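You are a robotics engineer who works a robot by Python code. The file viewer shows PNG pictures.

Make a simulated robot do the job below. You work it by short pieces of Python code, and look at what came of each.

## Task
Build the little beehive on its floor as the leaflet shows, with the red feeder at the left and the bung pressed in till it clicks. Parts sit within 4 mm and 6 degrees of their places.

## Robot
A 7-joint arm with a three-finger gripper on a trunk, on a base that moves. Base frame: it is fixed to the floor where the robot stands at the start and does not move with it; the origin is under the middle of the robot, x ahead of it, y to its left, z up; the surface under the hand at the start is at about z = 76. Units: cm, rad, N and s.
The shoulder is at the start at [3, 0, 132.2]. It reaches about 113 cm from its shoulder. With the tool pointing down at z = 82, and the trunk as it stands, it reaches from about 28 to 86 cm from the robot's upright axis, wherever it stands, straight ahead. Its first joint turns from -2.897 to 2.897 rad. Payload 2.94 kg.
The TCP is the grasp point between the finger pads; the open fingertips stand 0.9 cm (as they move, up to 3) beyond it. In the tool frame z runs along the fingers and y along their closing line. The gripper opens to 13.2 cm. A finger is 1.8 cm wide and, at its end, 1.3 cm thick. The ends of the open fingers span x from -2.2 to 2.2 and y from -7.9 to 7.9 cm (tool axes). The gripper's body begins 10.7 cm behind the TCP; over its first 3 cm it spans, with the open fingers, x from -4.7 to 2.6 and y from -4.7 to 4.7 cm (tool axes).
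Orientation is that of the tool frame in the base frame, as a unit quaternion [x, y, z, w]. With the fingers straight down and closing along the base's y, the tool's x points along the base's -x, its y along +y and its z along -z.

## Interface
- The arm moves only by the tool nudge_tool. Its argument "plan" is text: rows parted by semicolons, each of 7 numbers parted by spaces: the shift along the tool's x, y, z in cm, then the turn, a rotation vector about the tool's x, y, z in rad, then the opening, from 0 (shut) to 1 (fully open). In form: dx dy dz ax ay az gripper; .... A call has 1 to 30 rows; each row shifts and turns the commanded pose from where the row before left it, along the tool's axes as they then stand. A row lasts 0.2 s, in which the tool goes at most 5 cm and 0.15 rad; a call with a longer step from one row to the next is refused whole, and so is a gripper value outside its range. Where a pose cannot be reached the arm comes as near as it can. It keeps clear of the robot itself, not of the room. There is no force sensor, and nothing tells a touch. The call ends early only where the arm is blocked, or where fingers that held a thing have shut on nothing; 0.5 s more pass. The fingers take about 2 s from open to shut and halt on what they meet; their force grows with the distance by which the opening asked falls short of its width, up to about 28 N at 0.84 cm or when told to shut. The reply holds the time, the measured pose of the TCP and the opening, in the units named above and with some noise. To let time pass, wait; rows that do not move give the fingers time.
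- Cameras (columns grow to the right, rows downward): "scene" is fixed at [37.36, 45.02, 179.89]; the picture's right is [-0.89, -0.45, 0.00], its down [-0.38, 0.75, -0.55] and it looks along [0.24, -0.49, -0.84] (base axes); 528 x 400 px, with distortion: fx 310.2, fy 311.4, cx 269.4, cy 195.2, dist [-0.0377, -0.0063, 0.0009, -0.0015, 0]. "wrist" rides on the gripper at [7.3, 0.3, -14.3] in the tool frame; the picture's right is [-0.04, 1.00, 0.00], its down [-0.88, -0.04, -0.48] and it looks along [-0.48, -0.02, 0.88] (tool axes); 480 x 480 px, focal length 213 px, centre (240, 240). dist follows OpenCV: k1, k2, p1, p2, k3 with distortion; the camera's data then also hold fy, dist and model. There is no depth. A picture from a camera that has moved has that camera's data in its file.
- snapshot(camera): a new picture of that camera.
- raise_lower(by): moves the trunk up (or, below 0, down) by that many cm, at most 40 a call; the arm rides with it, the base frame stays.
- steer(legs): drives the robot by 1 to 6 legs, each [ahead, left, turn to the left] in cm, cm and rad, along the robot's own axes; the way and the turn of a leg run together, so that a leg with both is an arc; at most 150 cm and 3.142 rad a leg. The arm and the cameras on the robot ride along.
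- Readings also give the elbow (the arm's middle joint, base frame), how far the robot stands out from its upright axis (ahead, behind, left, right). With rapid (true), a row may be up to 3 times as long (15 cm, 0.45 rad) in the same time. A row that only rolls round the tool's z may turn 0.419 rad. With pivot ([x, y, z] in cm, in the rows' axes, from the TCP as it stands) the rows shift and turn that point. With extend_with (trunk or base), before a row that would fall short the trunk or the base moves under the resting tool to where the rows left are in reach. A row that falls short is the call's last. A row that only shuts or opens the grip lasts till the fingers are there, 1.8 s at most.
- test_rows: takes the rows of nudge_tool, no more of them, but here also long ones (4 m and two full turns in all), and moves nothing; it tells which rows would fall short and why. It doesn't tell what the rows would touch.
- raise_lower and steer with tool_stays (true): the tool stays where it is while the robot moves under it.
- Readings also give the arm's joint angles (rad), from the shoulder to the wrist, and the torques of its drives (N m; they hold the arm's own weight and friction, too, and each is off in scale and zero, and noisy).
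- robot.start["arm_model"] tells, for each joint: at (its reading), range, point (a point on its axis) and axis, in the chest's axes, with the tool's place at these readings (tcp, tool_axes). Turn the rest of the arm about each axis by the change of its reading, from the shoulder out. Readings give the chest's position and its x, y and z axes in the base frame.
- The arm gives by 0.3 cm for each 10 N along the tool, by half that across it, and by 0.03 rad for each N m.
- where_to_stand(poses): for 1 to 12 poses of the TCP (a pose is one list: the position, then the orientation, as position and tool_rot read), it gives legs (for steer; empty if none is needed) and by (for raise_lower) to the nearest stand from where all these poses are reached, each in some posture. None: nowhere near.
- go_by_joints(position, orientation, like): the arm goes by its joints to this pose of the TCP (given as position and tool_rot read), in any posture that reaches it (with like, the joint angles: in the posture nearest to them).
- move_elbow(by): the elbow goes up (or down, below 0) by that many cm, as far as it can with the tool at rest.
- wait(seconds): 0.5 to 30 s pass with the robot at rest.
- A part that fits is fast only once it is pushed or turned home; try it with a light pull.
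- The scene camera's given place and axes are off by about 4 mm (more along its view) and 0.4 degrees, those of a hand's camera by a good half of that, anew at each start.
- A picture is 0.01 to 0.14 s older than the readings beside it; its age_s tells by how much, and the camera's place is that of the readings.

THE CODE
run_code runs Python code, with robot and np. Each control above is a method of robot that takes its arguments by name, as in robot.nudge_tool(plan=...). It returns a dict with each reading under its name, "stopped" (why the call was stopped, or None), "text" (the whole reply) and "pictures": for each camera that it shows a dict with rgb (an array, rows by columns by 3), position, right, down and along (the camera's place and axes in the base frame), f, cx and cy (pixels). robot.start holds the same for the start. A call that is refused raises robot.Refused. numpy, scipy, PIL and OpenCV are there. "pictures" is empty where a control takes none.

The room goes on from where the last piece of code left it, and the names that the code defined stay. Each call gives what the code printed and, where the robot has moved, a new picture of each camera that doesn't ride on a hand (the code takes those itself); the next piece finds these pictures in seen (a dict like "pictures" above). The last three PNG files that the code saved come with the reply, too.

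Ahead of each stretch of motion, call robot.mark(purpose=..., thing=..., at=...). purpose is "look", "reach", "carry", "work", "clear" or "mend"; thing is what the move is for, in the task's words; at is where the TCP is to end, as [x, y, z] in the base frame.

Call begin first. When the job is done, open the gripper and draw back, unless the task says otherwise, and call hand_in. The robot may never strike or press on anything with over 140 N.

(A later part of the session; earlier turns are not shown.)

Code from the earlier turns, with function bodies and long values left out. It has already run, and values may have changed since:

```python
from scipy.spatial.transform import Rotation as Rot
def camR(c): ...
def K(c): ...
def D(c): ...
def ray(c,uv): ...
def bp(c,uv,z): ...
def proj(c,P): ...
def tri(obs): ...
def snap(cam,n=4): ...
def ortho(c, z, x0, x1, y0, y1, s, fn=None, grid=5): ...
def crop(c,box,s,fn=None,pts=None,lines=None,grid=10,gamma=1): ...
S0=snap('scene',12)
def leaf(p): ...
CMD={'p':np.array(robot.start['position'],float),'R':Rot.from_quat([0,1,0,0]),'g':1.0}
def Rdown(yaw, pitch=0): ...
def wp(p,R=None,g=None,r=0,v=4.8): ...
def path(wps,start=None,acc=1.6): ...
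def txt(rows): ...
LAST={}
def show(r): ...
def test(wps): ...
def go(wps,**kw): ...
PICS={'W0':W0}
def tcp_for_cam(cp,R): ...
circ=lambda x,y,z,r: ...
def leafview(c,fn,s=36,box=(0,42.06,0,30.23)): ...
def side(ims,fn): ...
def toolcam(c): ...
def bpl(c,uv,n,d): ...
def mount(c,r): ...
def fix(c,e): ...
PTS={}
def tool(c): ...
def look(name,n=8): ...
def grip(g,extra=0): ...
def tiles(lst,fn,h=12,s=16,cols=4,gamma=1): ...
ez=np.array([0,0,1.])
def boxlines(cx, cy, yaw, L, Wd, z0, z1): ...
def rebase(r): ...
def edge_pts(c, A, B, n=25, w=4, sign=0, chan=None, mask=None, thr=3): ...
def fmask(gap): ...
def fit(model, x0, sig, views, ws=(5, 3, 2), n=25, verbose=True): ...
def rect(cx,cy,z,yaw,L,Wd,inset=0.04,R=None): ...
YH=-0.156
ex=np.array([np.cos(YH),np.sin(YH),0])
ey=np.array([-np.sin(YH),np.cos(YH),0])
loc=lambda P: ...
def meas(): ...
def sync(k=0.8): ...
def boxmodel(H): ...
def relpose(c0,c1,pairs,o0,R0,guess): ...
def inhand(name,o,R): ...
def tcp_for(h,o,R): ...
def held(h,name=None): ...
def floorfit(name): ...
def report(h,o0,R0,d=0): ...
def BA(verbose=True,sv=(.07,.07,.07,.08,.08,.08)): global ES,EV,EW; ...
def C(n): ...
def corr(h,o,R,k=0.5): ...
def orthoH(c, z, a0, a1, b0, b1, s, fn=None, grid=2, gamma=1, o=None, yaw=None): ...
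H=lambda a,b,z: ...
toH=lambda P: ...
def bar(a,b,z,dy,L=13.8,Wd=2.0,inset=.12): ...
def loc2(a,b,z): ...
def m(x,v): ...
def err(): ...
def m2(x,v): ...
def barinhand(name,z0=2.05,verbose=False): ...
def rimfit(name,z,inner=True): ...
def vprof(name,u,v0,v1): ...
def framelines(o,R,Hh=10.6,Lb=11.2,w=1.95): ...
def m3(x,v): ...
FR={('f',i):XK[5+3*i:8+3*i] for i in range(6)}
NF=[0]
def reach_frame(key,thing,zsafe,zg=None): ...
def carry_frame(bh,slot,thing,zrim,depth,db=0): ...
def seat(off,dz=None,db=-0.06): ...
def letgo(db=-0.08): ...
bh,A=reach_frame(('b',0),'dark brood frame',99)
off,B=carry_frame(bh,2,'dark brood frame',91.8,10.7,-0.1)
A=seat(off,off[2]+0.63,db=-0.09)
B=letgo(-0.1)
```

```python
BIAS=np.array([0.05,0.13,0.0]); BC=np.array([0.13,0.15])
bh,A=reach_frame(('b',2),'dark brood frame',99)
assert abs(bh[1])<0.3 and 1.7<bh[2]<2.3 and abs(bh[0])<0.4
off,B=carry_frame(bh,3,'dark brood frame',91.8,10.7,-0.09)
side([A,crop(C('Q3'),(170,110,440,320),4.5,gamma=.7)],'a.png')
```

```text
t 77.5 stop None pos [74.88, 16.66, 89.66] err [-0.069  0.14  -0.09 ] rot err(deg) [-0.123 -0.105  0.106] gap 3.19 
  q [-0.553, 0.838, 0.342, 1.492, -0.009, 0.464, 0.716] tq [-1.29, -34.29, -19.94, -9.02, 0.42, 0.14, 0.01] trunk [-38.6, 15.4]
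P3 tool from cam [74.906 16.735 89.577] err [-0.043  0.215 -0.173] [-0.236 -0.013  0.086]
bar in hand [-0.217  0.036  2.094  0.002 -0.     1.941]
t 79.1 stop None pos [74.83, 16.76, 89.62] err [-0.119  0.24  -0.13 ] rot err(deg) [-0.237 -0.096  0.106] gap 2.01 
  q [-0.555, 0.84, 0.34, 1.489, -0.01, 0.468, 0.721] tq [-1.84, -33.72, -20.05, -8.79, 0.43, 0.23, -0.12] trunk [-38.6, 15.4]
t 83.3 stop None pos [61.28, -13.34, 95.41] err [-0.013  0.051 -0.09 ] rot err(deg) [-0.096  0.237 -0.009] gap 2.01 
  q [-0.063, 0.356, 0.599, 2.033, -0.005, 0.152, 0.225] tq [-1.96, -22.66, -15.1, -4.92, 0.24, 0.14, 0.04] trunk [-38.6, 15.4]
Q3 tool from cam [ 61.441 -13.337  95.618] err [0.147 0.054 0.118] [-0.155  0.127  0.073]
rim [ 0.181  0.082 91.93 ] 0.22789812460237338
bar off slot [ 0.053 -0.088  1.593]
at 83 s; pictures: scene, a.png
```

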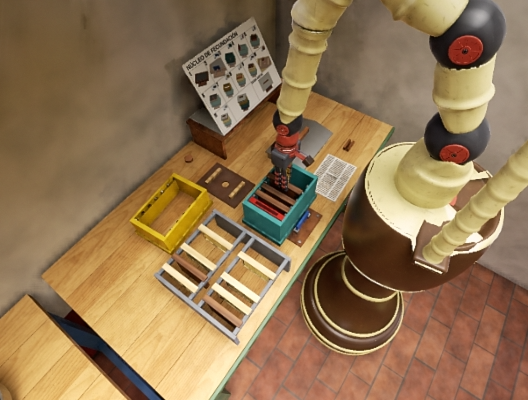

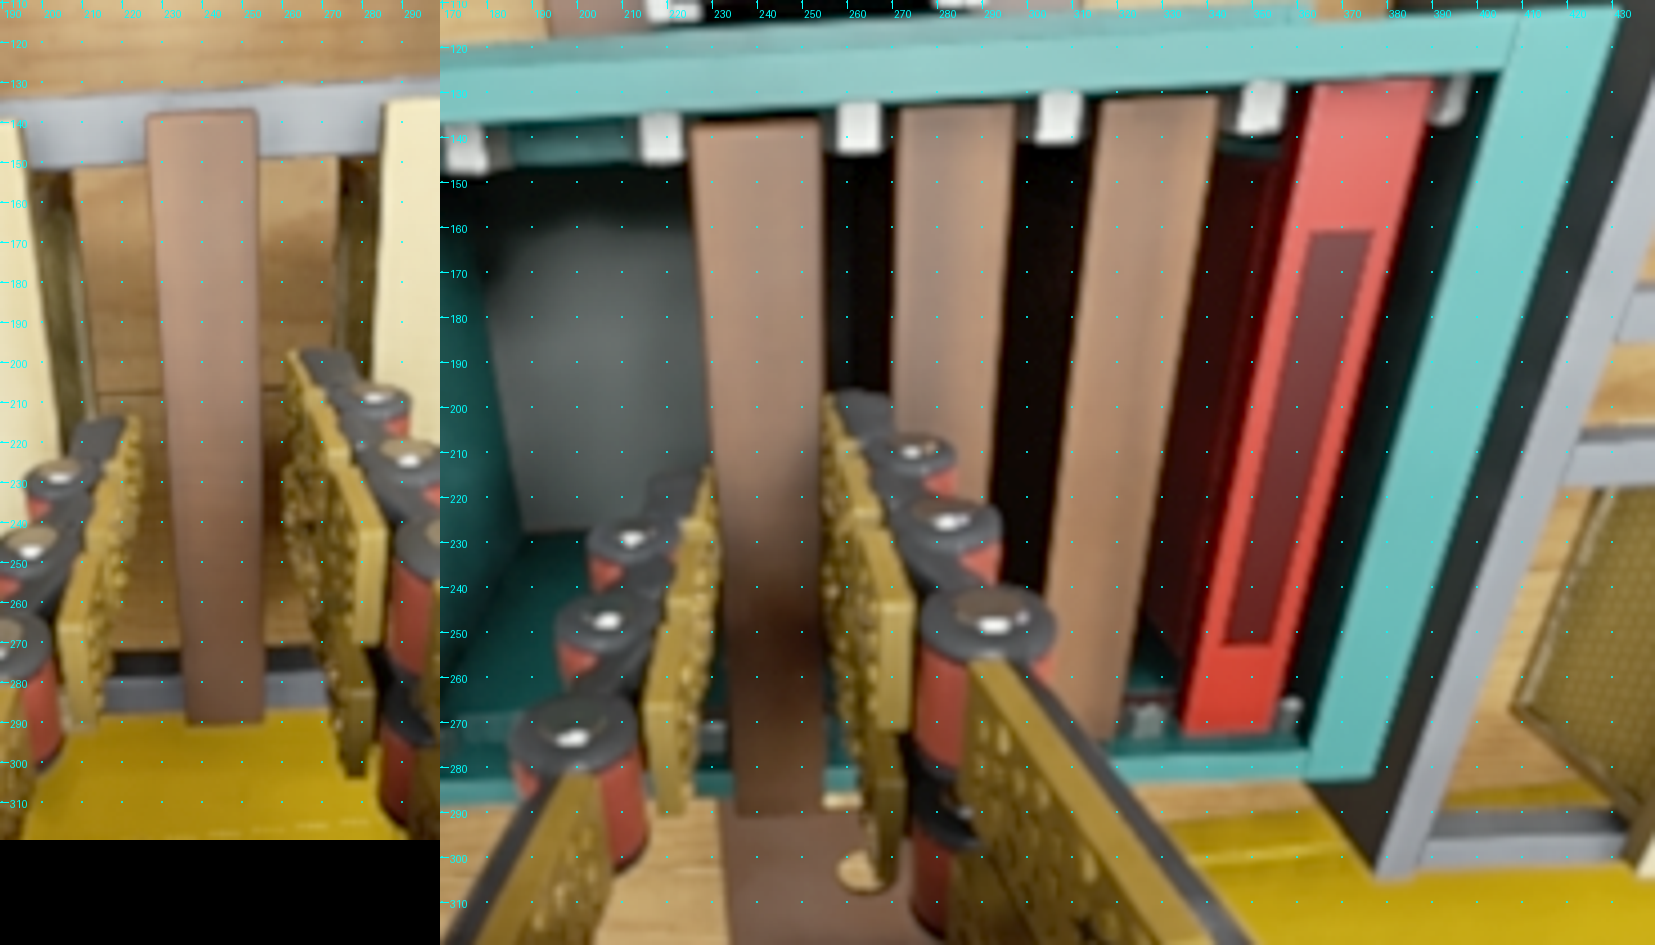

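```python
def seat_and_go(off,thing):
    assert abs(off[0])<0.3 and abs(off[1])<0.35 and 1.3<off[2]<2.0
    A=seat(off*[.8,1,1],off[2]+0.63,db=-0.09); n='R%d'%NF[0]; v=vprof(n,245,286,294); v0=vprof('P%d'%NF[0],245,286,294); print('far end',v0,v,'z err',err()[2])
    assert err()[2]<0.25
    robot.mark(purpose='clear',thing=thing,at=list(CMD['p']+ez*6))
    B=letgo(-0.1); side([A,B],'b.png')
seat_and_go(off,'dark brood frame')
for i in range(6): FR[('b',i)][0]+=0.12
```

```text
t 84.5 stop None pos [61.25, -13.24, 93.18] err [-0.001  0.146 -0.097] rot err(deg) [-0.087  0.352  0.106] gap 2.01 
  q [-0.066, 0.401, 0.623, 2.004, -0.009, 0.112, 0.229] tq [-1.01, -23.36, -15.54, -4.71, 0.39, 0.27, -0.06] trunk [-38.6, 15.4]
R3 tool from cam [ 61.226 -13.273  93.248] err [-0.025  0.113 -0.028] [-0.103  0.192  0.161]
far end 291.25 291.49 z err -0.062388475068360094
t 85.8 stop None pos [61.1, -13.5, 93.18] err [-0.136 -0.015 -0.097] rot err(deg) [-0.202  0.361  0.106] gap 2.45 
  q [-0.063, 0.431, 0.574, 2.033, -0.016, 0.103, 0.234] tq [-2.13, -22.91, -14.56, -4.23, 0.26, 0.24, -0.01] trunk [-38.6, 15.4]
U3 tool from cam [ 61.195 -13.376  93.287] err [-0.04   0.109  0.011] [-0.233  0.227  0.08 ]
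at 86 s; pictures: scene, b.png
```

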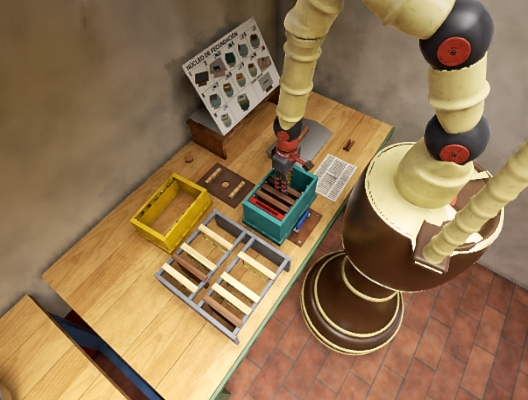

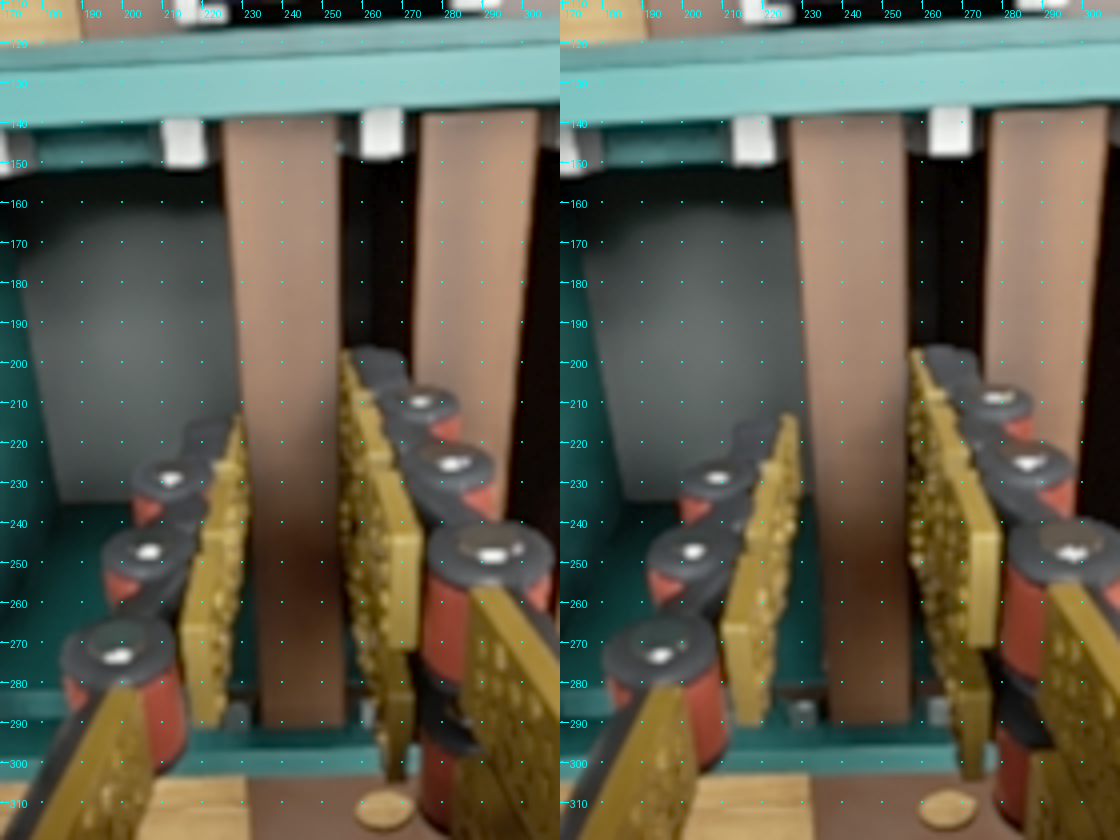

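```python
bh,A=reach_frame(('b',4),'dark brood frame',99)
assert abs(bh[1])<0.3 and 1.7<bh[2]<2.3 and abs(bh[0])<0.4
off,B=carry_frame(bh,4,'dark brood frame',91.8,10.7,-0.09)
side([A,crop(C('Q4'),(140,110,480,320),3.8,gamma=.7)],'a.png')
```

```text
t 89.4 stop None pos [76.4, 24.83, 89.47] err [-0.03  -0.014 -0.28 ] rot err(deg) [-0.123 -0.105  0.106] gap 3.06 
  q [-0.644, 0.925, 0.326, 1.29, -0.002, 0.592, 0.801] tq [-1.65, -36.29, -21.55, -9.99, 0.36, 0.16, -0.03] trunk [-38.6, 15.4]
P4 tool from cam [76.413 24.922 89.561] err [-0.018  0.078 -0.189] [-0.058  0.002  0.113]
bar in hand [ 0.03   0.058  2.037  0.001 -0.     1.912]
t 90.9 stop None pos [76.4, 24.79, 89.49] err [-0.03  -0.054 -0.26 ] rot err(deg) [-0.228  0.018  0.106] gap 1.99 
  q [-0.644, 0.927, 0.326, 1.29, -0.003, 0.593, 0.801] tq [-1.78, -35.84, -21.52, -9.84, 0.27, 0.31, -0.03] trunk [-38.6, 15.4]
t 95.8 stop None pos [60.95, -16.92, 95.49] err [-0.049 -0.068 -0.01 ] rot err(deg) [-0.228  0.018  0.106] gap 1.99 
  q [0.026, 0.307, 0.668, 2.004, -0.012, 0.159, 0.141] tq [-1.49, -20.75, -15.31, -5.48, 0.22, 0.36, 0.07] trunk [-38.6, 15.4]
Q4 tool from cam [ 61.003 -16.894  95.449] err [ 0.004 -0.041 -0.051] [-0.206  0.049  0.2  ]
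rim [ 0.15   0.077 91.896] 0.33752894939636024
bar off slot [-0.04  -0.201  1.516]
at 96 s; pictures: scene, a.png
```

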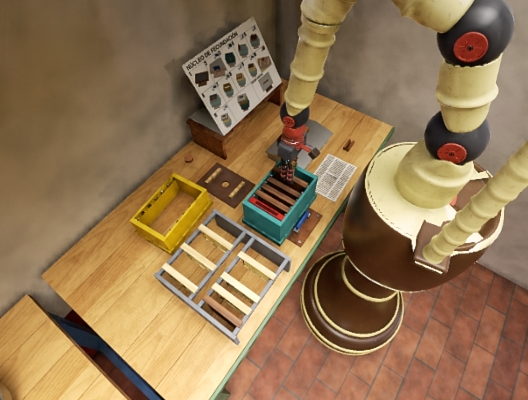

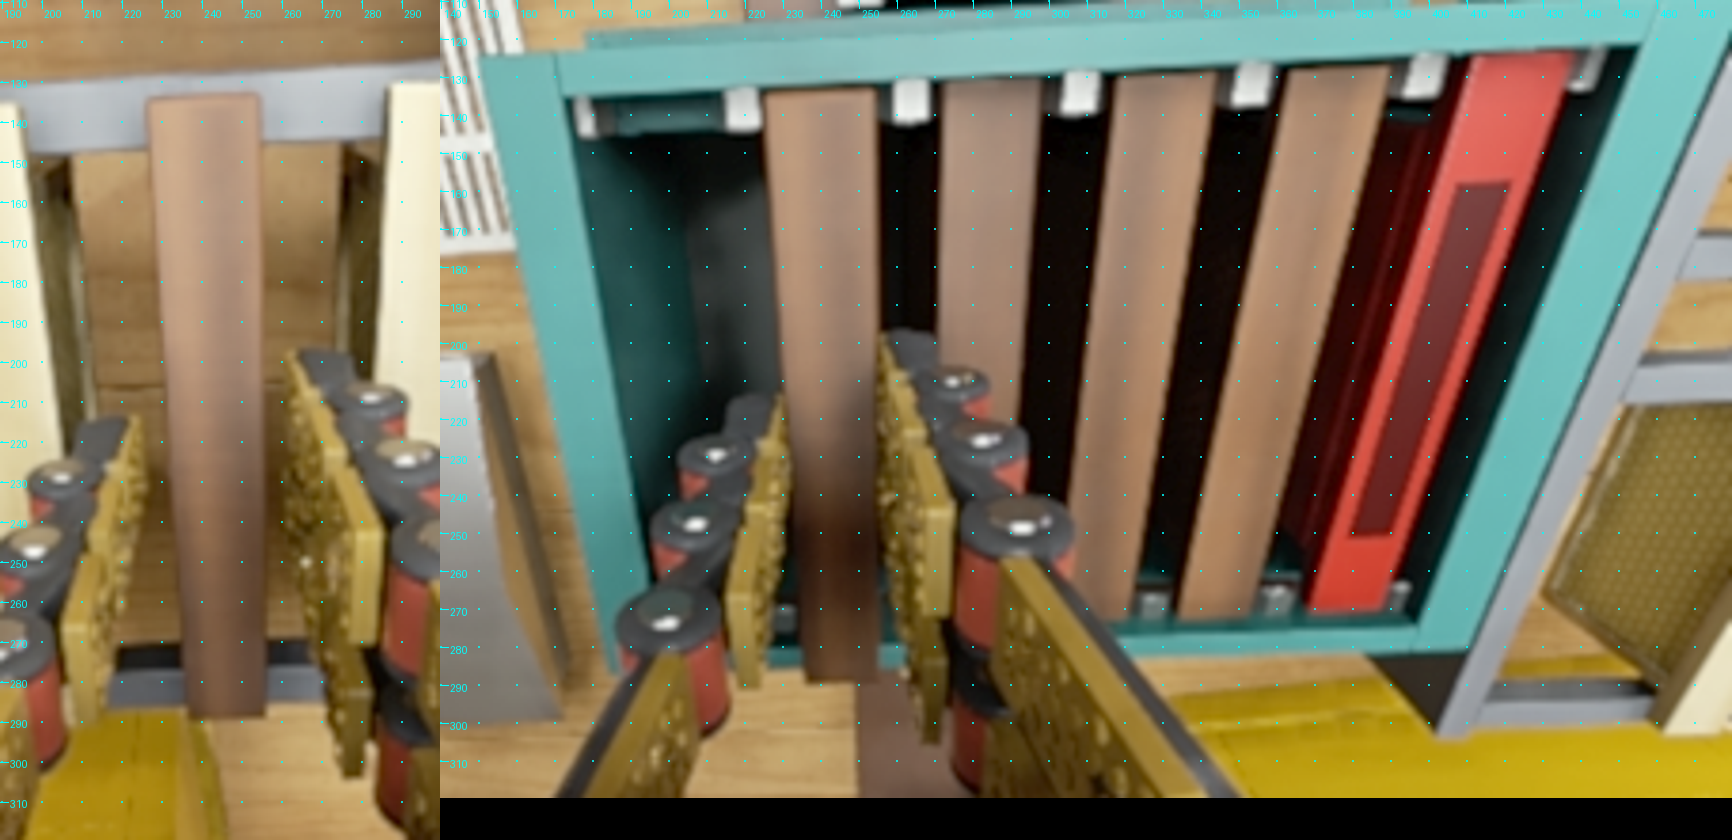

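```python
seat_and_go(off-[0.06,0,0],'dark brood frame')
```

```text
t 96.8 stop None pos [61.03, -16.79, 93.29] err [-0.065 -0.035 -0.064] rot err(deg) [-0.105  0.123  0.106] gap 1.99 
  q [0.021, 0.356, 0.689, 1.969, -0.014, 0.127, 0.147] tq [-1.18, -21.35, -15.56, -4.97, -0.06, 0.18, 0.22] trunk [-38.6, 15.4]
R4 tool from cam [ 61.264 -16.552  93.242] err [ 0.169  0.203 -0.111] [-0.108  0.323  0.178]
far end 289.55 291.76 z err -0.08749401446927152
t 97.8 stop None pos [61.14, -16.89, 93.32] err [ 0.06  -0.036 -0.034] rot err(deg) [-0.105  0.123  0.106] gap 2.41 
  q [0.023, 0.358, 0.688, 1.97, -0.017, 0.126, 0.152] tq [-1.88, -21.68, -14.87, -4.48, 0.25, 0.26, -0.04] trunk [-38.6, 15.4]
U4 tool from cam [ 61.134 -16.81   93.434] err [0.055 0.044 0.08 ] [-0.173  0.161  0.167]
at 98 s; pictures: scene, b.png
```

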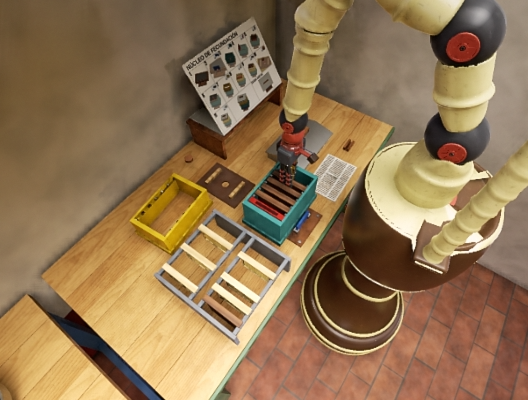

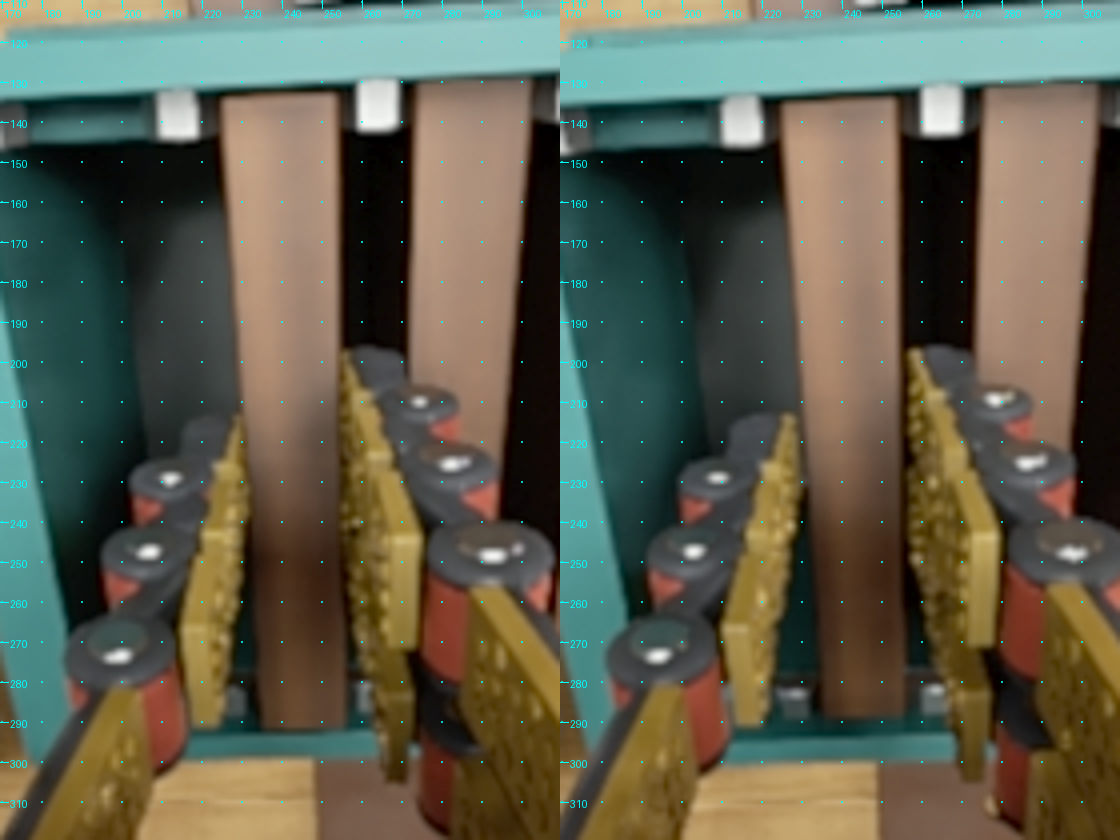

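```python
BIAS=np.array([0.02,0.05,0.0]); BC=np.array([0.14,0.1]); ZG=89.85
bh,A=reach_frame(('f',5),'dark brood frame',99)
assert abs(bh[1])<0.3 and 1.7<bh[2]<2.35 and abs(bh[0])<0.4
off,B=carry_frame(bh,5,'dark brood frame',91.8,10.7,0.03)
side([A,crop(C('Q5'),(140,110,480,320),3.8,gamma=.7)],'a.png'); crop(C('Q5'),(0,0,480,400),3,'w.png',grid=20)
```

```text
t 101.7 stop None pos [60.24, 31.68, 89.58] err [ 0.012  0.096 -0.27 ] rot err(deg) [-0.105  0.123 -0.009] gap 3.15 
  q [-0.895, 0.747, 0.503, 1.417, -0.002, 0.469, 1.054] tq [-1.39, -32.95, -19.65, -8.68, 0.39, 0.14, -0.05] trunk [-38.6, 15.4]
P5 tool from cam [60.22  31.679 89.556] err [-0.007  0.095 -0.294] [-0.048  0.118 -0.015]
bar in hand [ 0.015 -0.053  1.992 -0.002 -0.     1.93 ]
t 103.2 stop None pos [60.29, 31.67, 89.6] err [ 0.062  0.086 -0.25 ] rot err(deg) [-0.22   0.132 -0.009] gap 1.98 
  q [-0.895, 0.749, 0.503, 1.414, -0.003, 0.473, 1.054] tq [-1.63, -32.83, -20.28, -8.76, 0.42, 0.17, -0.08] trunk [-38.6, 15.4]
t 108.3 stop None pos [60.6, -20.24, 95.4] err [ 0.098 -0.149 -0.1  ] rot err(deg) [-0.22   0.132 -0.009] gap 1.98 
  q [0.115, 0.26, 0.756, 1.951, -0.012, 0.171, 0.056] tq [-1.94, -21.47, -16.29, -5.25, 0.17, 0.23, 0.0] trunk [-38.6, 15.4]
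Q5 tool from cam [ 60.656 -20.217  95.53 ] err [ 0.154 -0.126  0.03 ] [-0.108  0.103  0.057]
rim [ 0.293  0.142 91.778] 0.35091354742466024
bar off slot [ 0.004 -0.169  1.76 ]
at 108 s; pictures: scene, a.png, w.png
```

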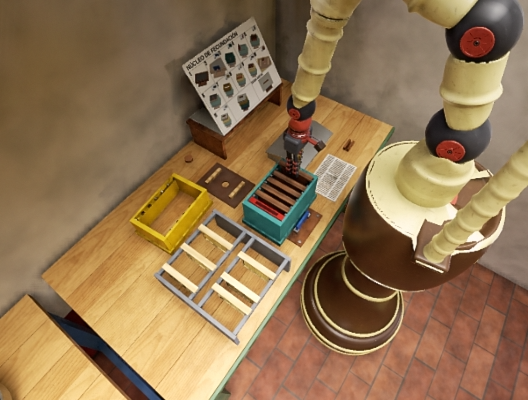

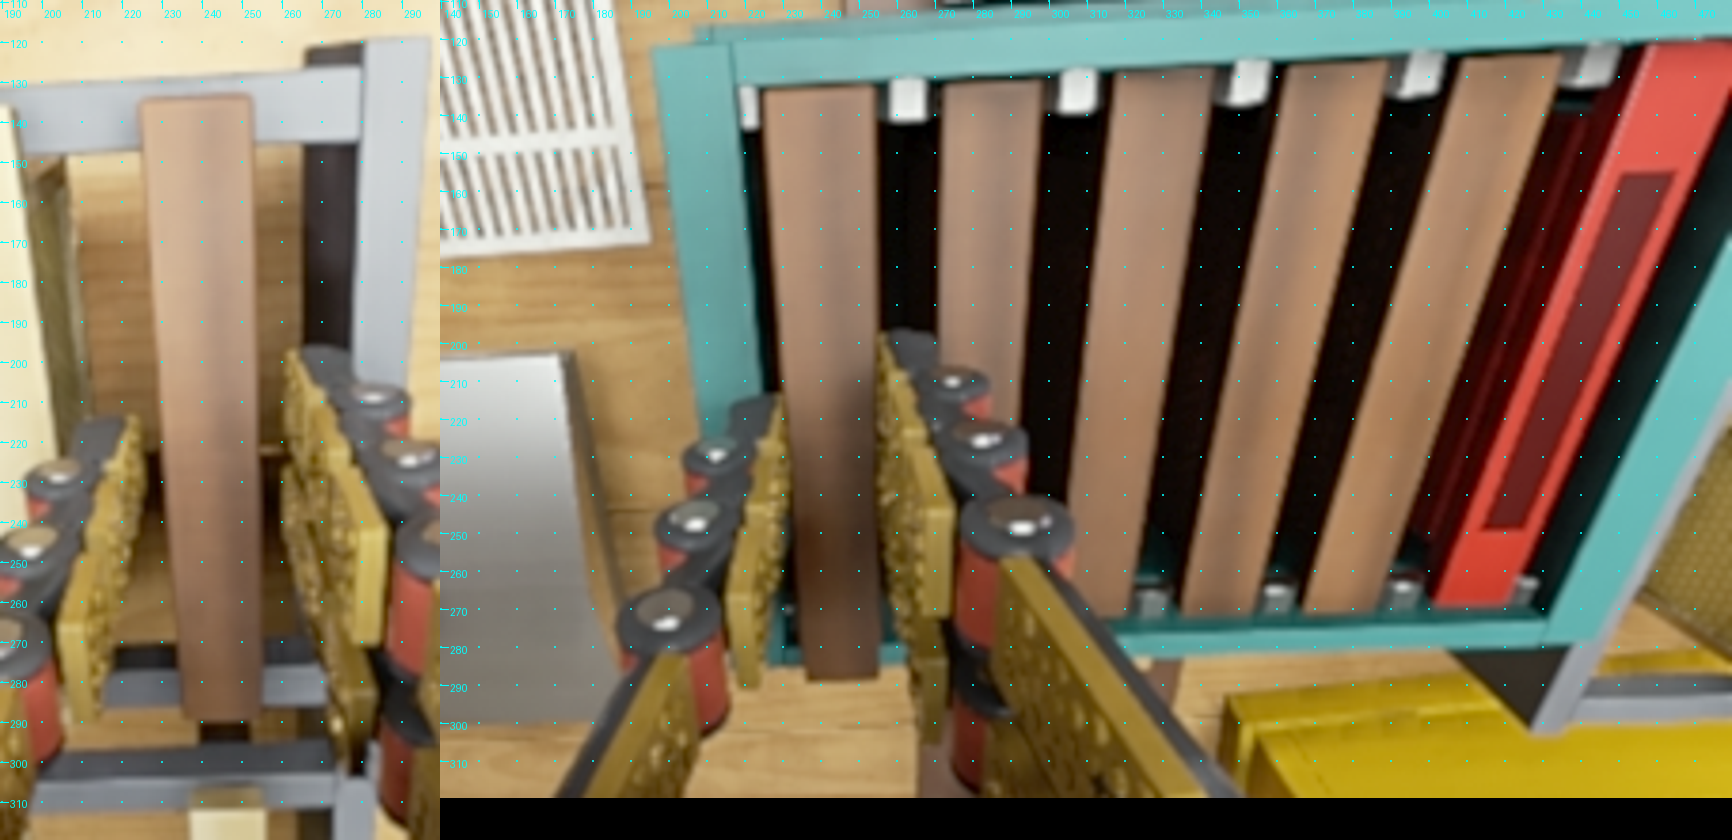

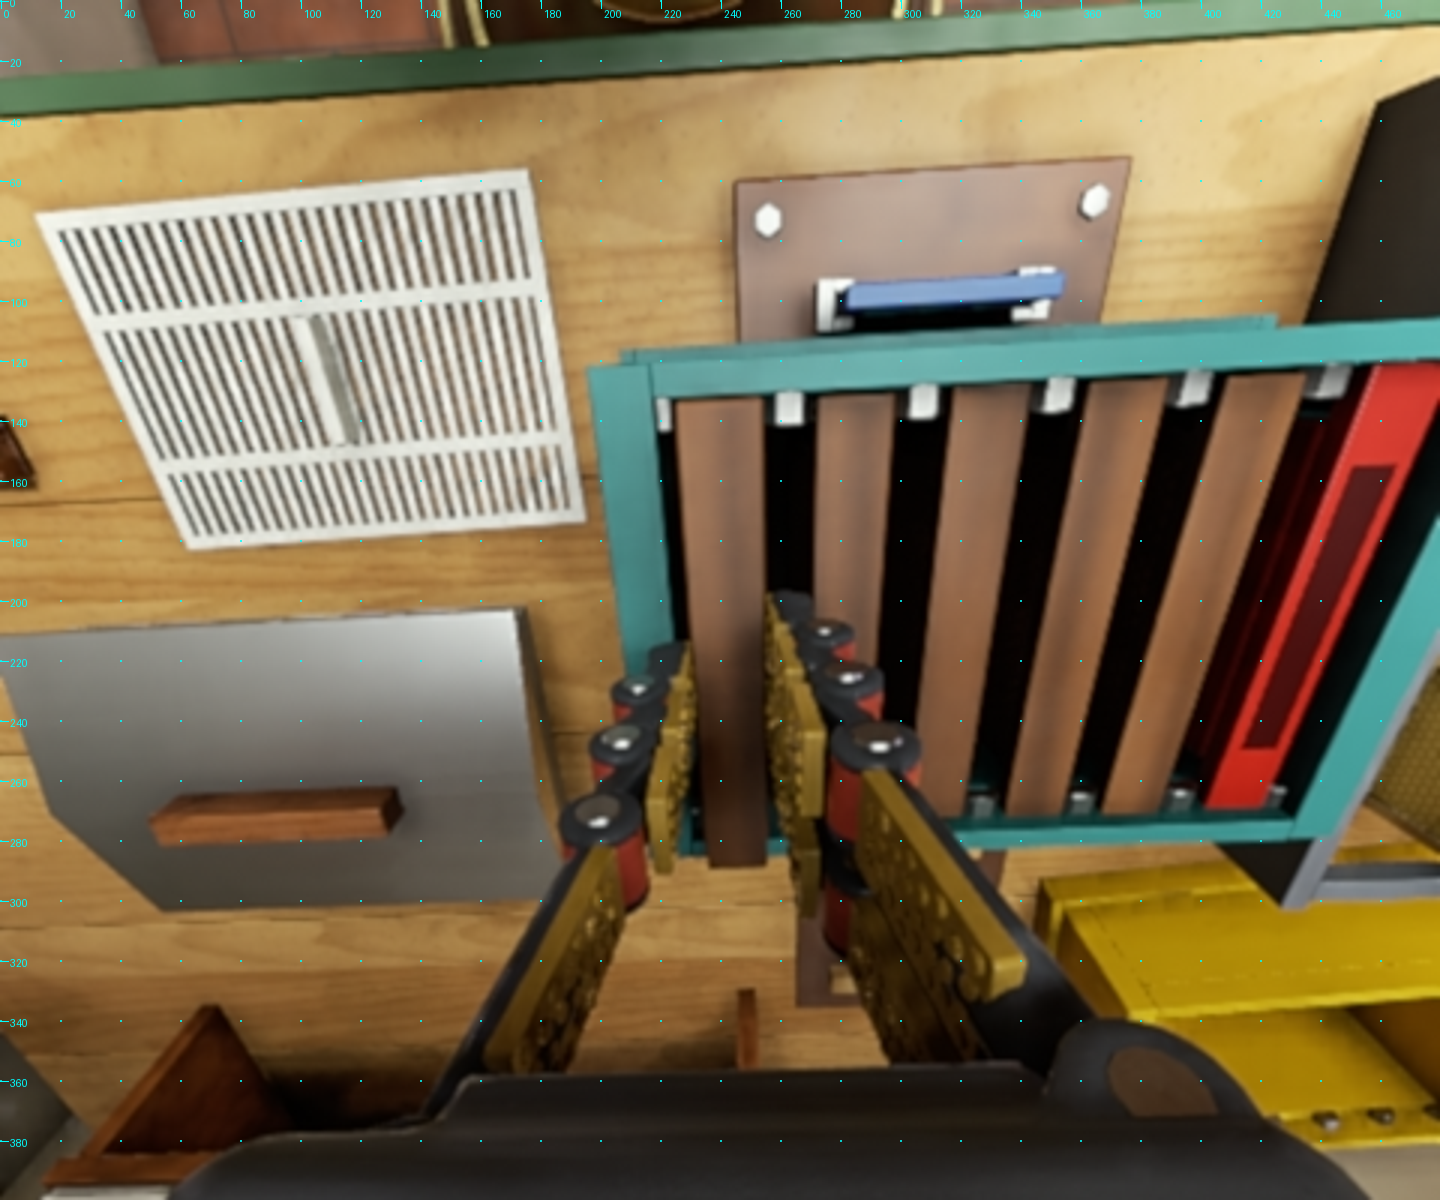

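```python
p=CMD['p']+0.07*ex+0.15*ey-0.67*ez
go([wp(p,Rdown(YH+0.003),v=.6)]); c=look('R5'); A=crop(c,(190,110,300,320),4,gamma=.7)
robot.mark(purpose='clear',thing='dark brood frame',at=list(CMD['p']+ez*4))
grip(0.19); c=look('U5'); B=crop(c,(190,110,300,320),4,gamma=.7)
side([A,B,crop(c,(80,90,130,160),12)],'a.png')
def blob(name,P,r=9,thr=205):
    c=C(name); u,v=proj(c,P).round().astype(int); a=c['rgb'][v-r:v+r+1,u-r:u+r+1].min(2).astype(float); m=a>(a.max()+np.median(a))/2
    yy,xx=np.nonzero(m); return np.array([xx.mean()+u-r,yy.mean()+v-r])
for n in('K4','K5','Q1','Q2','Q3','Q4','U4','Q5','U5'):
    s=[toH(bp(C(n),blob(n,PTS[k]),76.95)) for k in('N1','N2')]; x=rimfit(n,91.8)
    print('   ',n,(s[0]+s[1])/2,np.linalg.norm(s[0]-s[1]),np.degrees(-(s[0]-s[1])[0]/13))
print(toH(PTS['N1']),toH(PTS['N2']))
```

```text
t 109.2 stop None pos [60.63, -20.09, 94.72] err [ 0.035 -0.136 -0.11 ] rot err(deg) [-0.22   0.132 -0.181] gap 1.98 
  q [0.106, 0.276, 0.761, 1.941, -0.016, 0.161, 0.066] tq [-1.11, -20.68, -15.55, -5.07, 0.33, 0.22, -0.04] trunk [-38.6, 15.4]
R5 tool from cam [ 60.593 -19.985  94.805] err [-0.002 -0.032 -0.025] [-0.198  0.158 -0.083]
t 109.9 stop None pos [60.62, -20.05, 94.73] err [ 0.025 -0.096 -0.1  ] rot err(deg) [-0.334  0.141 -0.066] gap 2.55 
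  q [0.106, 0.276, 0.761, 1.939, -0.021, 0.162, 0.072] tq [-1.35, -20.29, -15.36, -5.04, 0.23, 0.22, -0.06] trunk [-38.6, 15.4]
U5 tool from cam [ 60.581 -19.959  94.82 ] err [-0.014 -0.005 -0.01 ] [-0.252  0.206 -0.078]
rim [ 0.154  0.181 91.819] 0.15624674078070078
    K4 [-12.844   0.063  76.95 ] 13.183499454500755 0.3168398936053259
rim [ 0.124  0.224 91.783] 0.1235364434442057
    K5 [-12.903   0.111  76.95 ] 13.193309547010358 0.2706511641239291
rim [ 0.111  0.146 91.841] 0.18981602496778058
    Q1 [-12.926   0.033  76.95 ] 13.225184588233029 0.18661475206750427
rim [ 0.128  0.128 91.735] 0.20114501991304268
    Q2 [-12.845   0.012  76.95 ] 13.163296046932835 0.17063070427191676
rim [ 0.18   0.081 91.925] 0.2277687649221119
    Q3 [-12.845  -0.01   76.95 ] 13.255711206250659 0.2665570272006536
rim [ 0.151  0.077 91.896] 0.3347120125997146
    Q4 [-12.847  -0.07   76.95 ] 13.201011335690097 0.20789674106631448
rim [ 0.246  0.015 91.88 ] 0.3094908718052473
    U4 [-12.763  -0.044  76.95 ] 13.266884649201474 0.3145125586539959
rim [ 0.293  0.142 91.777] 0.34500933651041066
    Q5 [-12.718   0.101  76.95 ] 13.214499246166913 0.21794966283729708
rim [ 0.112  0.05  91.723] 0.3360636997556546
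    U5 [-12.893  -0.019  76.95 ] 13.198975789295007 0.2786802120787451
[-12.863   6.56   76.827] [-12.821  -6.517  77.156]
at 110 s; pictures: scene, a.png
```

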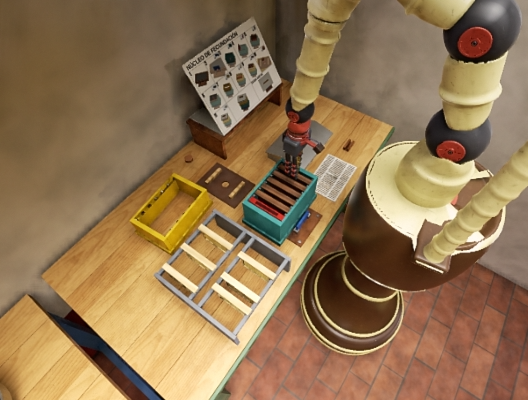

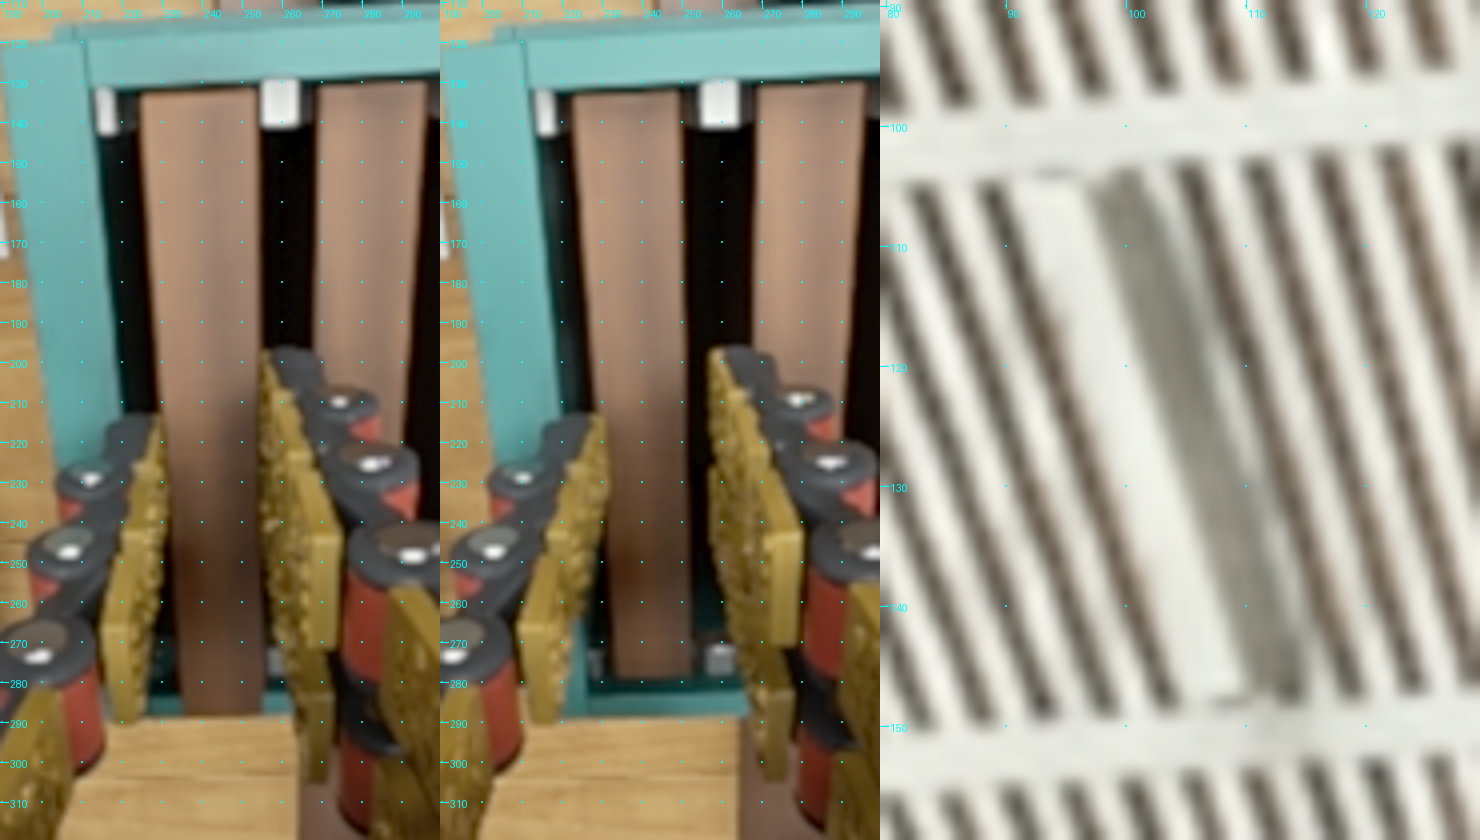

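```python
xe=fit(lambda x,v:rect(*x[:6]),[49.9,-36.7,76.45,-0.13,20.8,13.8],[1,1,.1,.1,1,1],[(C('Q5'),None),(C('U5'),None),(C('W0'),None),(C('G1'),None),(C('G8'),fmask(4.6))],ws=(3,1.5))
Re=Rot.from_euler('z',xe[3]); c=C('U5')
for z in(77.2,77.4,77.6): print(z,[Re.inv().apply(bp(c,uv,z)-xe[:3]) for uv in[(96.5,104.3),(110.2,147.6),(90.5,104.5),(104.5,148)]])
print([Re.inv().apply(bp(c,uv,76.45)-xe[:3]) for uv in[(101.3,104),(114.8,147)]])
print('bung',tri([(C('K4'),(223,333)),(C('S'),(188.2,157.5))]))
side([crop(C('K4'),(205,318,245,348),16,grid=5),crop(S0,(178,148,200,170),24,grid=5),crop(C('G4'),(235,330,285,355),12,grid=5)],'a.png')
```

```text
fit [ 49.906 -36.621  76.298  -0.127  20.942  13.978] [(0, 0, 25, 0.4), (0, 1, 25, 0.8), (0, 2, 25, -0.5), (0, 3, 15, -1.4), (1, 0, 25, -0.4), (1, 1, 25, -0.4), (1, 2, 25, 0.3), (1, 3, 25, 0.4), (2, 0, 25, -0.2), (2, 1, 25, 0.3), (2, 2, 25, 0.2), (2, 3, 25, -0.3), (3, 1, 12, 0.0), (3, 2, 25, -0.0), (3, 3, 13, -0.1), (4, 0, 13, 0.2), (4, 1, 25, -0.5), (4, 3, 13, 0.2)]
77.2 [array([-2.58 ,  0.066,  0.902]), array([ 2.479, -0.006,  0.902]), array([-2.613, -0.704,  0.902]), array([ 2.473, -0.812,  0.902])]
77.4 [array([-2.557,  0.18 ,  1.102]), array([2.47 , 0.108, 1.102]), array([-2.59 , -0.585,  1.102]), array([ 2.465, -0.693,  1.102])]
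77.6 [array([-2.533,  0.294,  1.302]), array([2.462, 0.223, 1.302]), array([-2.566, -0.466,  1.302]), array([ 2.456, -0.573,  1.302])]
[array([-2.655,  0.273,  0.152]), array([2.48 , 0.241, 0.152])]
bung (array([108.506, -17.67 ,  77.361]), [array([-0.5,  0.6]), array([-0. ,  0.5])])
at 110 s; pictures: a.png
```

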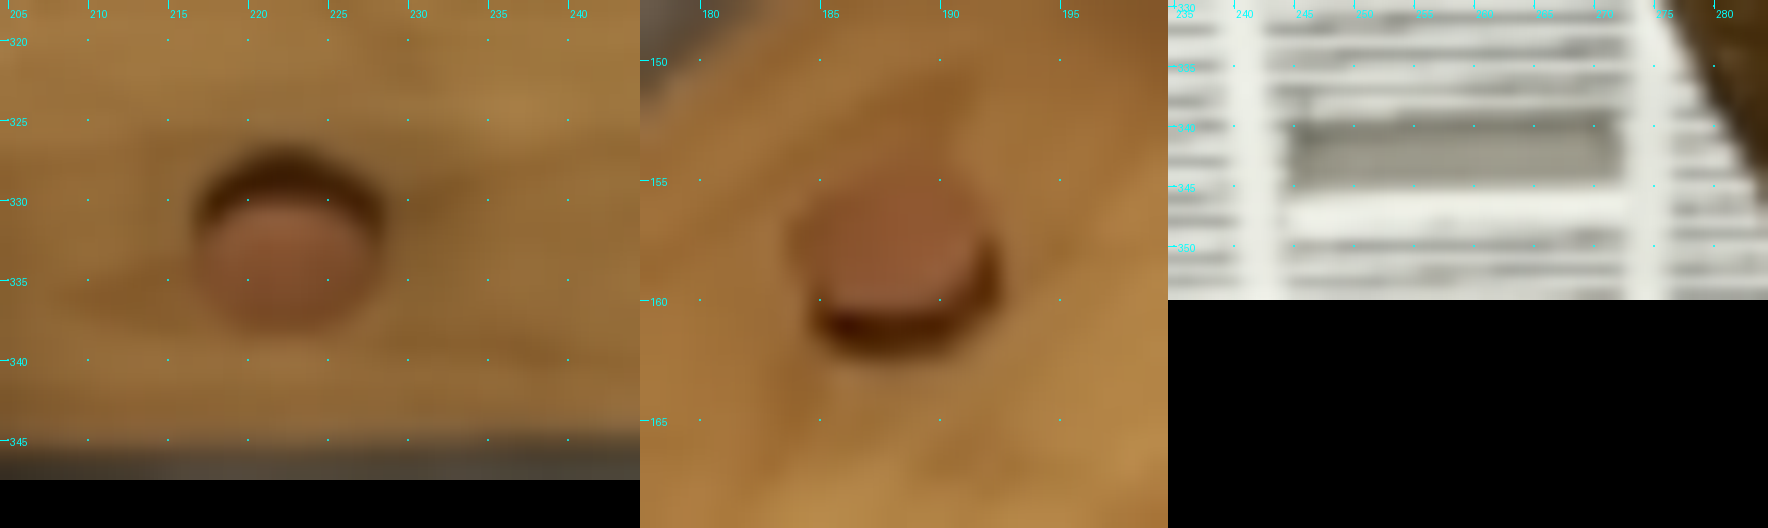

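```python
RE=Rdown(xe[3]); p=CMD['p'].copy()
robot.mark(purpose='reach',thing='white queen excluder grid',at=[49.9,-36.6,79.6])
go([wp([p[0],p[1],101.5],None,0.19,r=4),wp([49.88,-36.55,101.5],RE,0.19)])
h0=LAST['chest position'][2]
r=robot.raise_lower(by=-18); print(r['text'])
CMD['p']=CMD['p']-18*ez; show(r)
c=look('E1')
xe1=fit(lambda x,v:rect(*x[:6]),xe,[1,1,.05,.1,1,1],[(c,fmask(2.5))],ws=(4,1.5))
crop(c,(60,80,420,360),4,'a.png',gamma=1.2,lines=boxlines(*xe1[[0,1,3]],.8,5.05,77.6,77.6))
```

```text
t 112.8 stop None pos [49.87, -36.41, 101.38] err [-0.01  0.14 -0.12] rot err(deg) [-0.229  0.015 -0.057] gap 2.55 
  q [0.639, 0.077, 0.717, 2.115, -0.007, 0.229, -0.503] tq [-1.43, -17.48, -15.1, -6.13, 0.38, 0.33, -0.03] trunk [-38.6, 15.4]
time: 121.5
position: [49.87, -36.57, 86.04]
tool_rot: [0.064, 0.998, -0.002, 0.0]
finger_gap: 2.55
joint angles: [0.642, 0.082, 0.733, 2.103, -0.005, 0.22, -0.508]
joint torques: [-2.13, -16.9, -15.62, -5.46, 0.32, 0.26, -0.04]
elbow: [38.76, -28.49, 152.56]
out of reach, approached as far as the arm can: row 1
trunk travel left (down, up): [-24.4, 29.6]
robot x, y, heading: [18.92, -16.02, 0.004]
stands out: [37.0, 30.0, 27.0, 27.0]
chest position: [19.49, -16.11, 117.65]
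chest axes: [[1.0, 0.0018, -0.0027], [-0.0018, 1.0, 0.0008], [0.0027, -0.0007, 1.0]]
t 121.5 stop None pos [49.87, -36.57, 86.04] err [-0.01 -0.02  2.54] rot err(deg) [-0.229  0.015 -0.057] gap 2.55 
  q [0.642, 0.082, 0.733, 2.103, -0.005, 0.22, -0.508] tq [-2.13, -16.9, -15.62, -5.46, 0.32, 0.26, -0.04] trunk [-24.4, 29.6]
E1 tool from cam [ 49.901 -36.402  86.065] err [0.021 0.148 2.565] [-0.15  -0.016 -0.053]
fit [ 50.037 -36.48   76.298  -0.131  20.879  13.913] [(0, 0, 24, 0.0), (0, 1, 5, 0.0), (0, 2, 25, 0.0), (0, 3, 25, 0.0)]
at 122 s; pictures: scene, a.png
```

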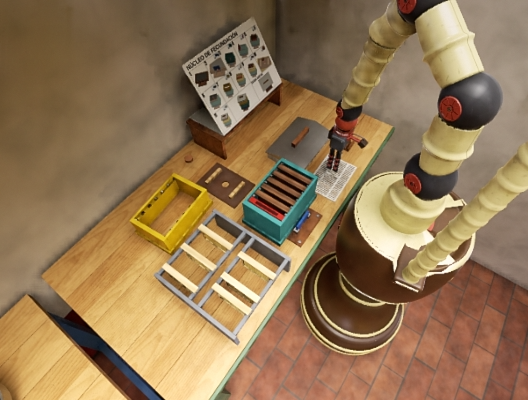

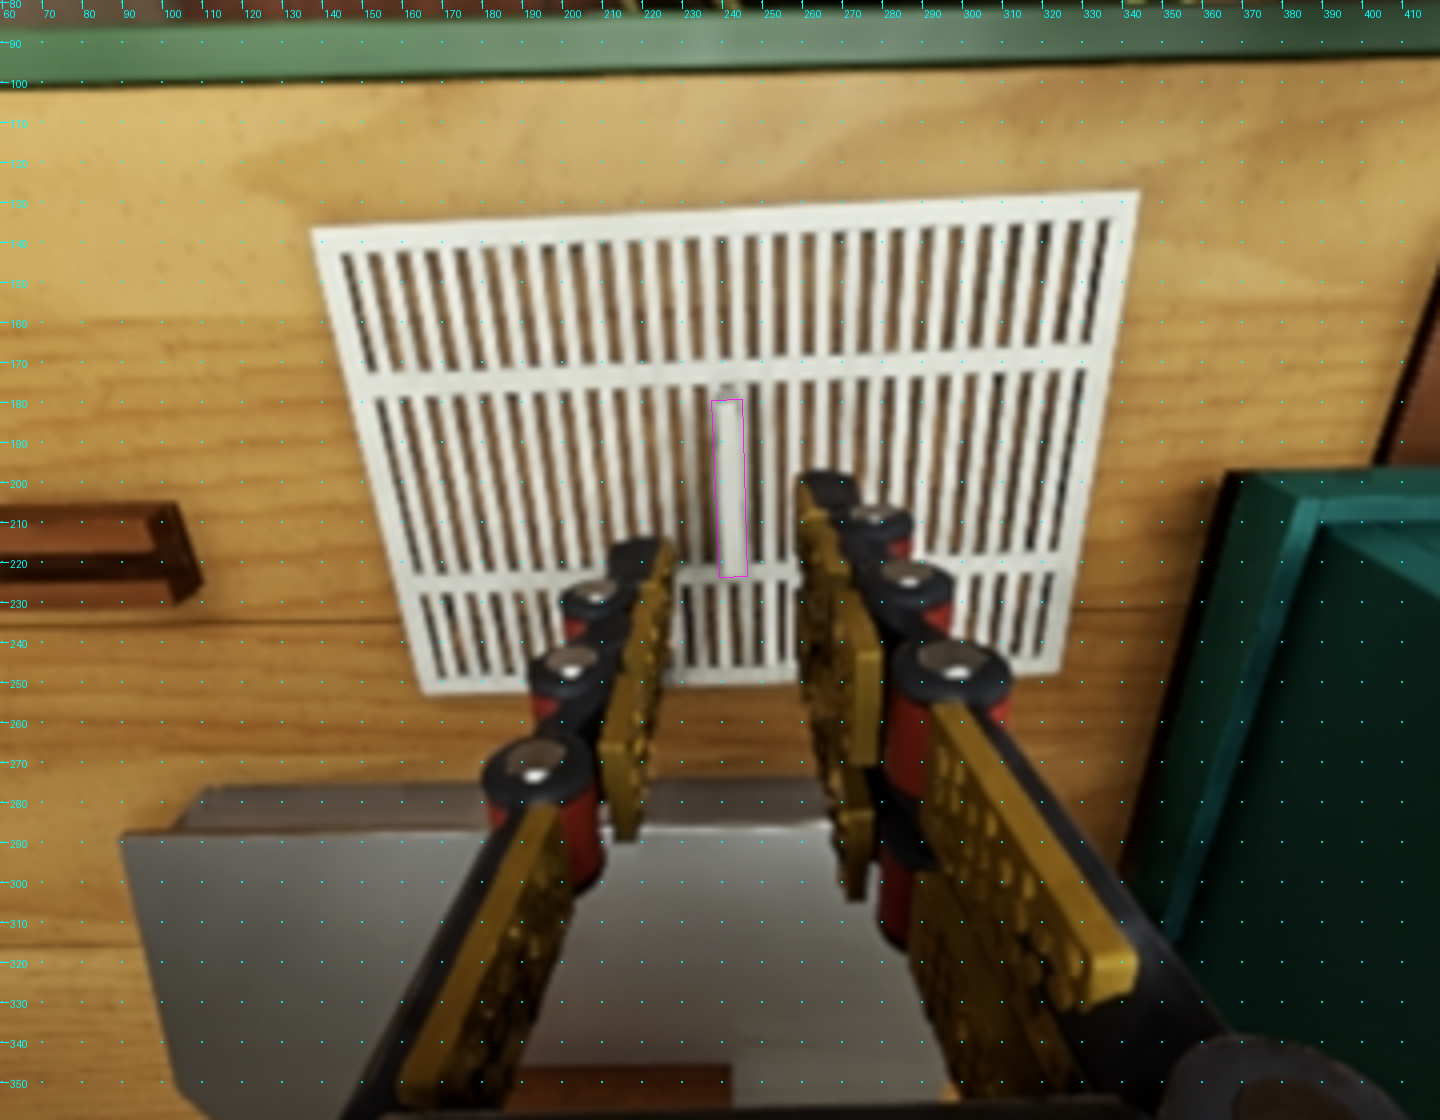

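```python
PICS['S6']=snap('scene')
side([crop(C('E1'),(0,0,480,300),2,grid=20,gamma=.6,lines=[circ(19.3,-16,76,19),circ(19.3,-16,76,23.5)]),crop(C('S6'),(290,150,430,300),5,gamma=.6,lines=[circ(19.3,-16,76,19)])],'a.png')
print(robot.test_rows(plan='0 0 0 0 0 0 0.19')['text'])
```

```text
every row is in reach
at 122 s; pictures: scene, a.png
```

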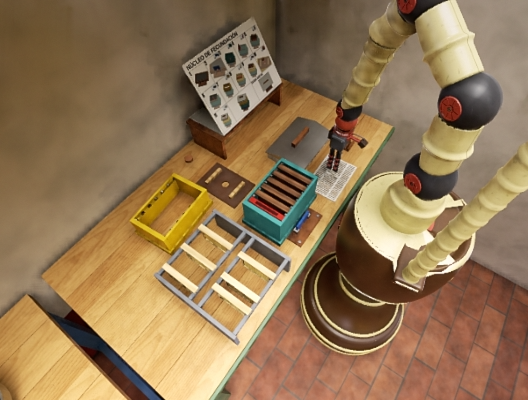

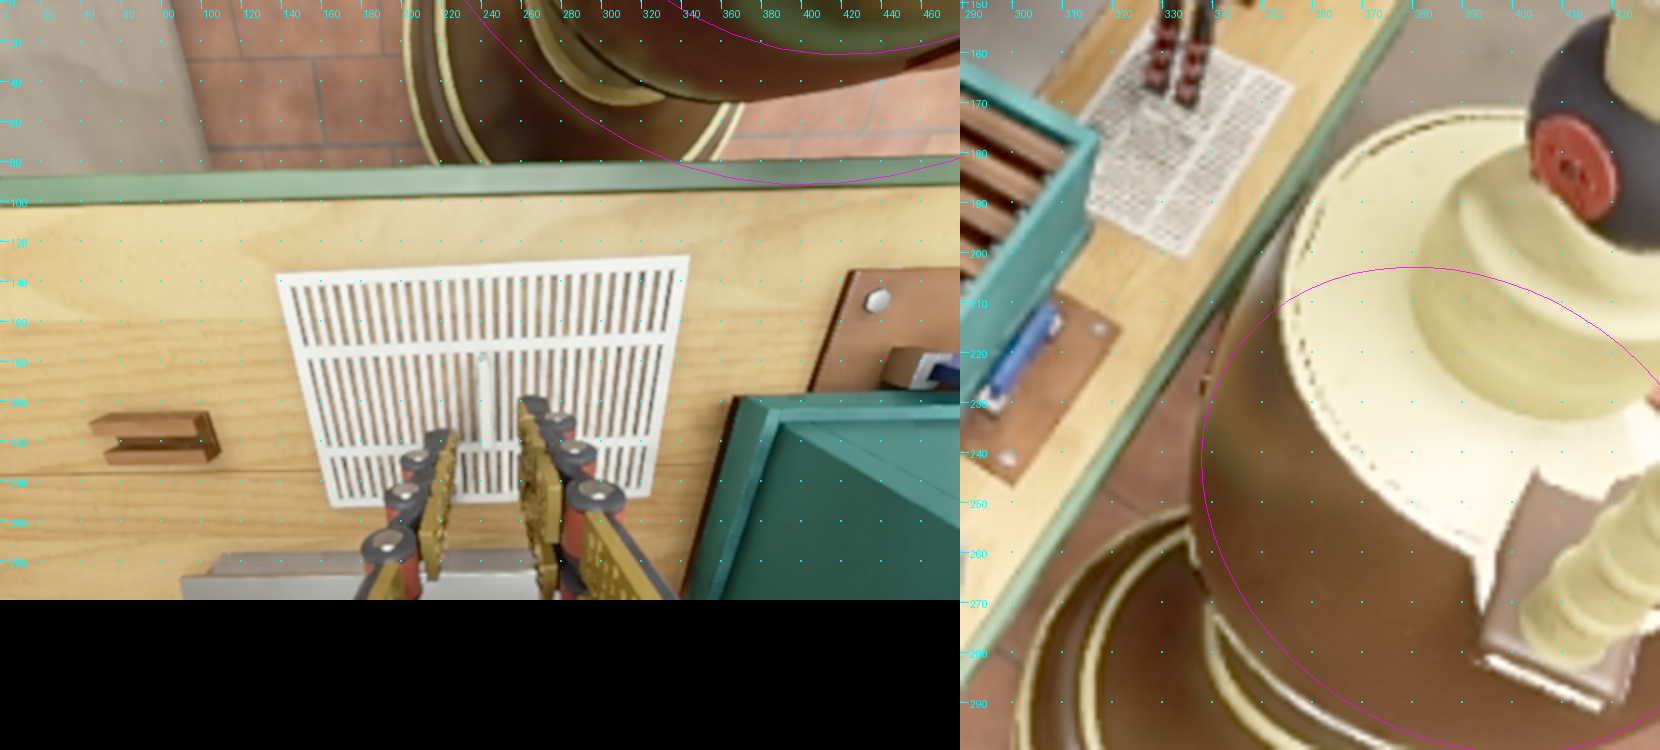

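```python
CMD['p'][2]=86.05
RE=Rdown(-0.130)
go([wp([50.0,-36.6,83.05],RE,v=2)]); c=look('E2')
```

```text
t 122.5 stop None pos [49.88, -36.57, 82.89] err [-0.12  0.03 -0.16] rot err(deg) [-0.107  0.122  0.11 ] gap 2.55 
  q [0.641, 0.148, 0.775, 2.059, -0.009, 0.155, -0.504] tq [-1.4, -17.91, -15.1, -5.23, 0.35, 0.19, -0.05] trunk [-24.4, 29.6]
E2 tool from cam [ 49.952 -36.672  83.069] err [-0.048 -0.072  0.019] [-0.085  0.182  0.149]
at 123 s; pictures: scene
```

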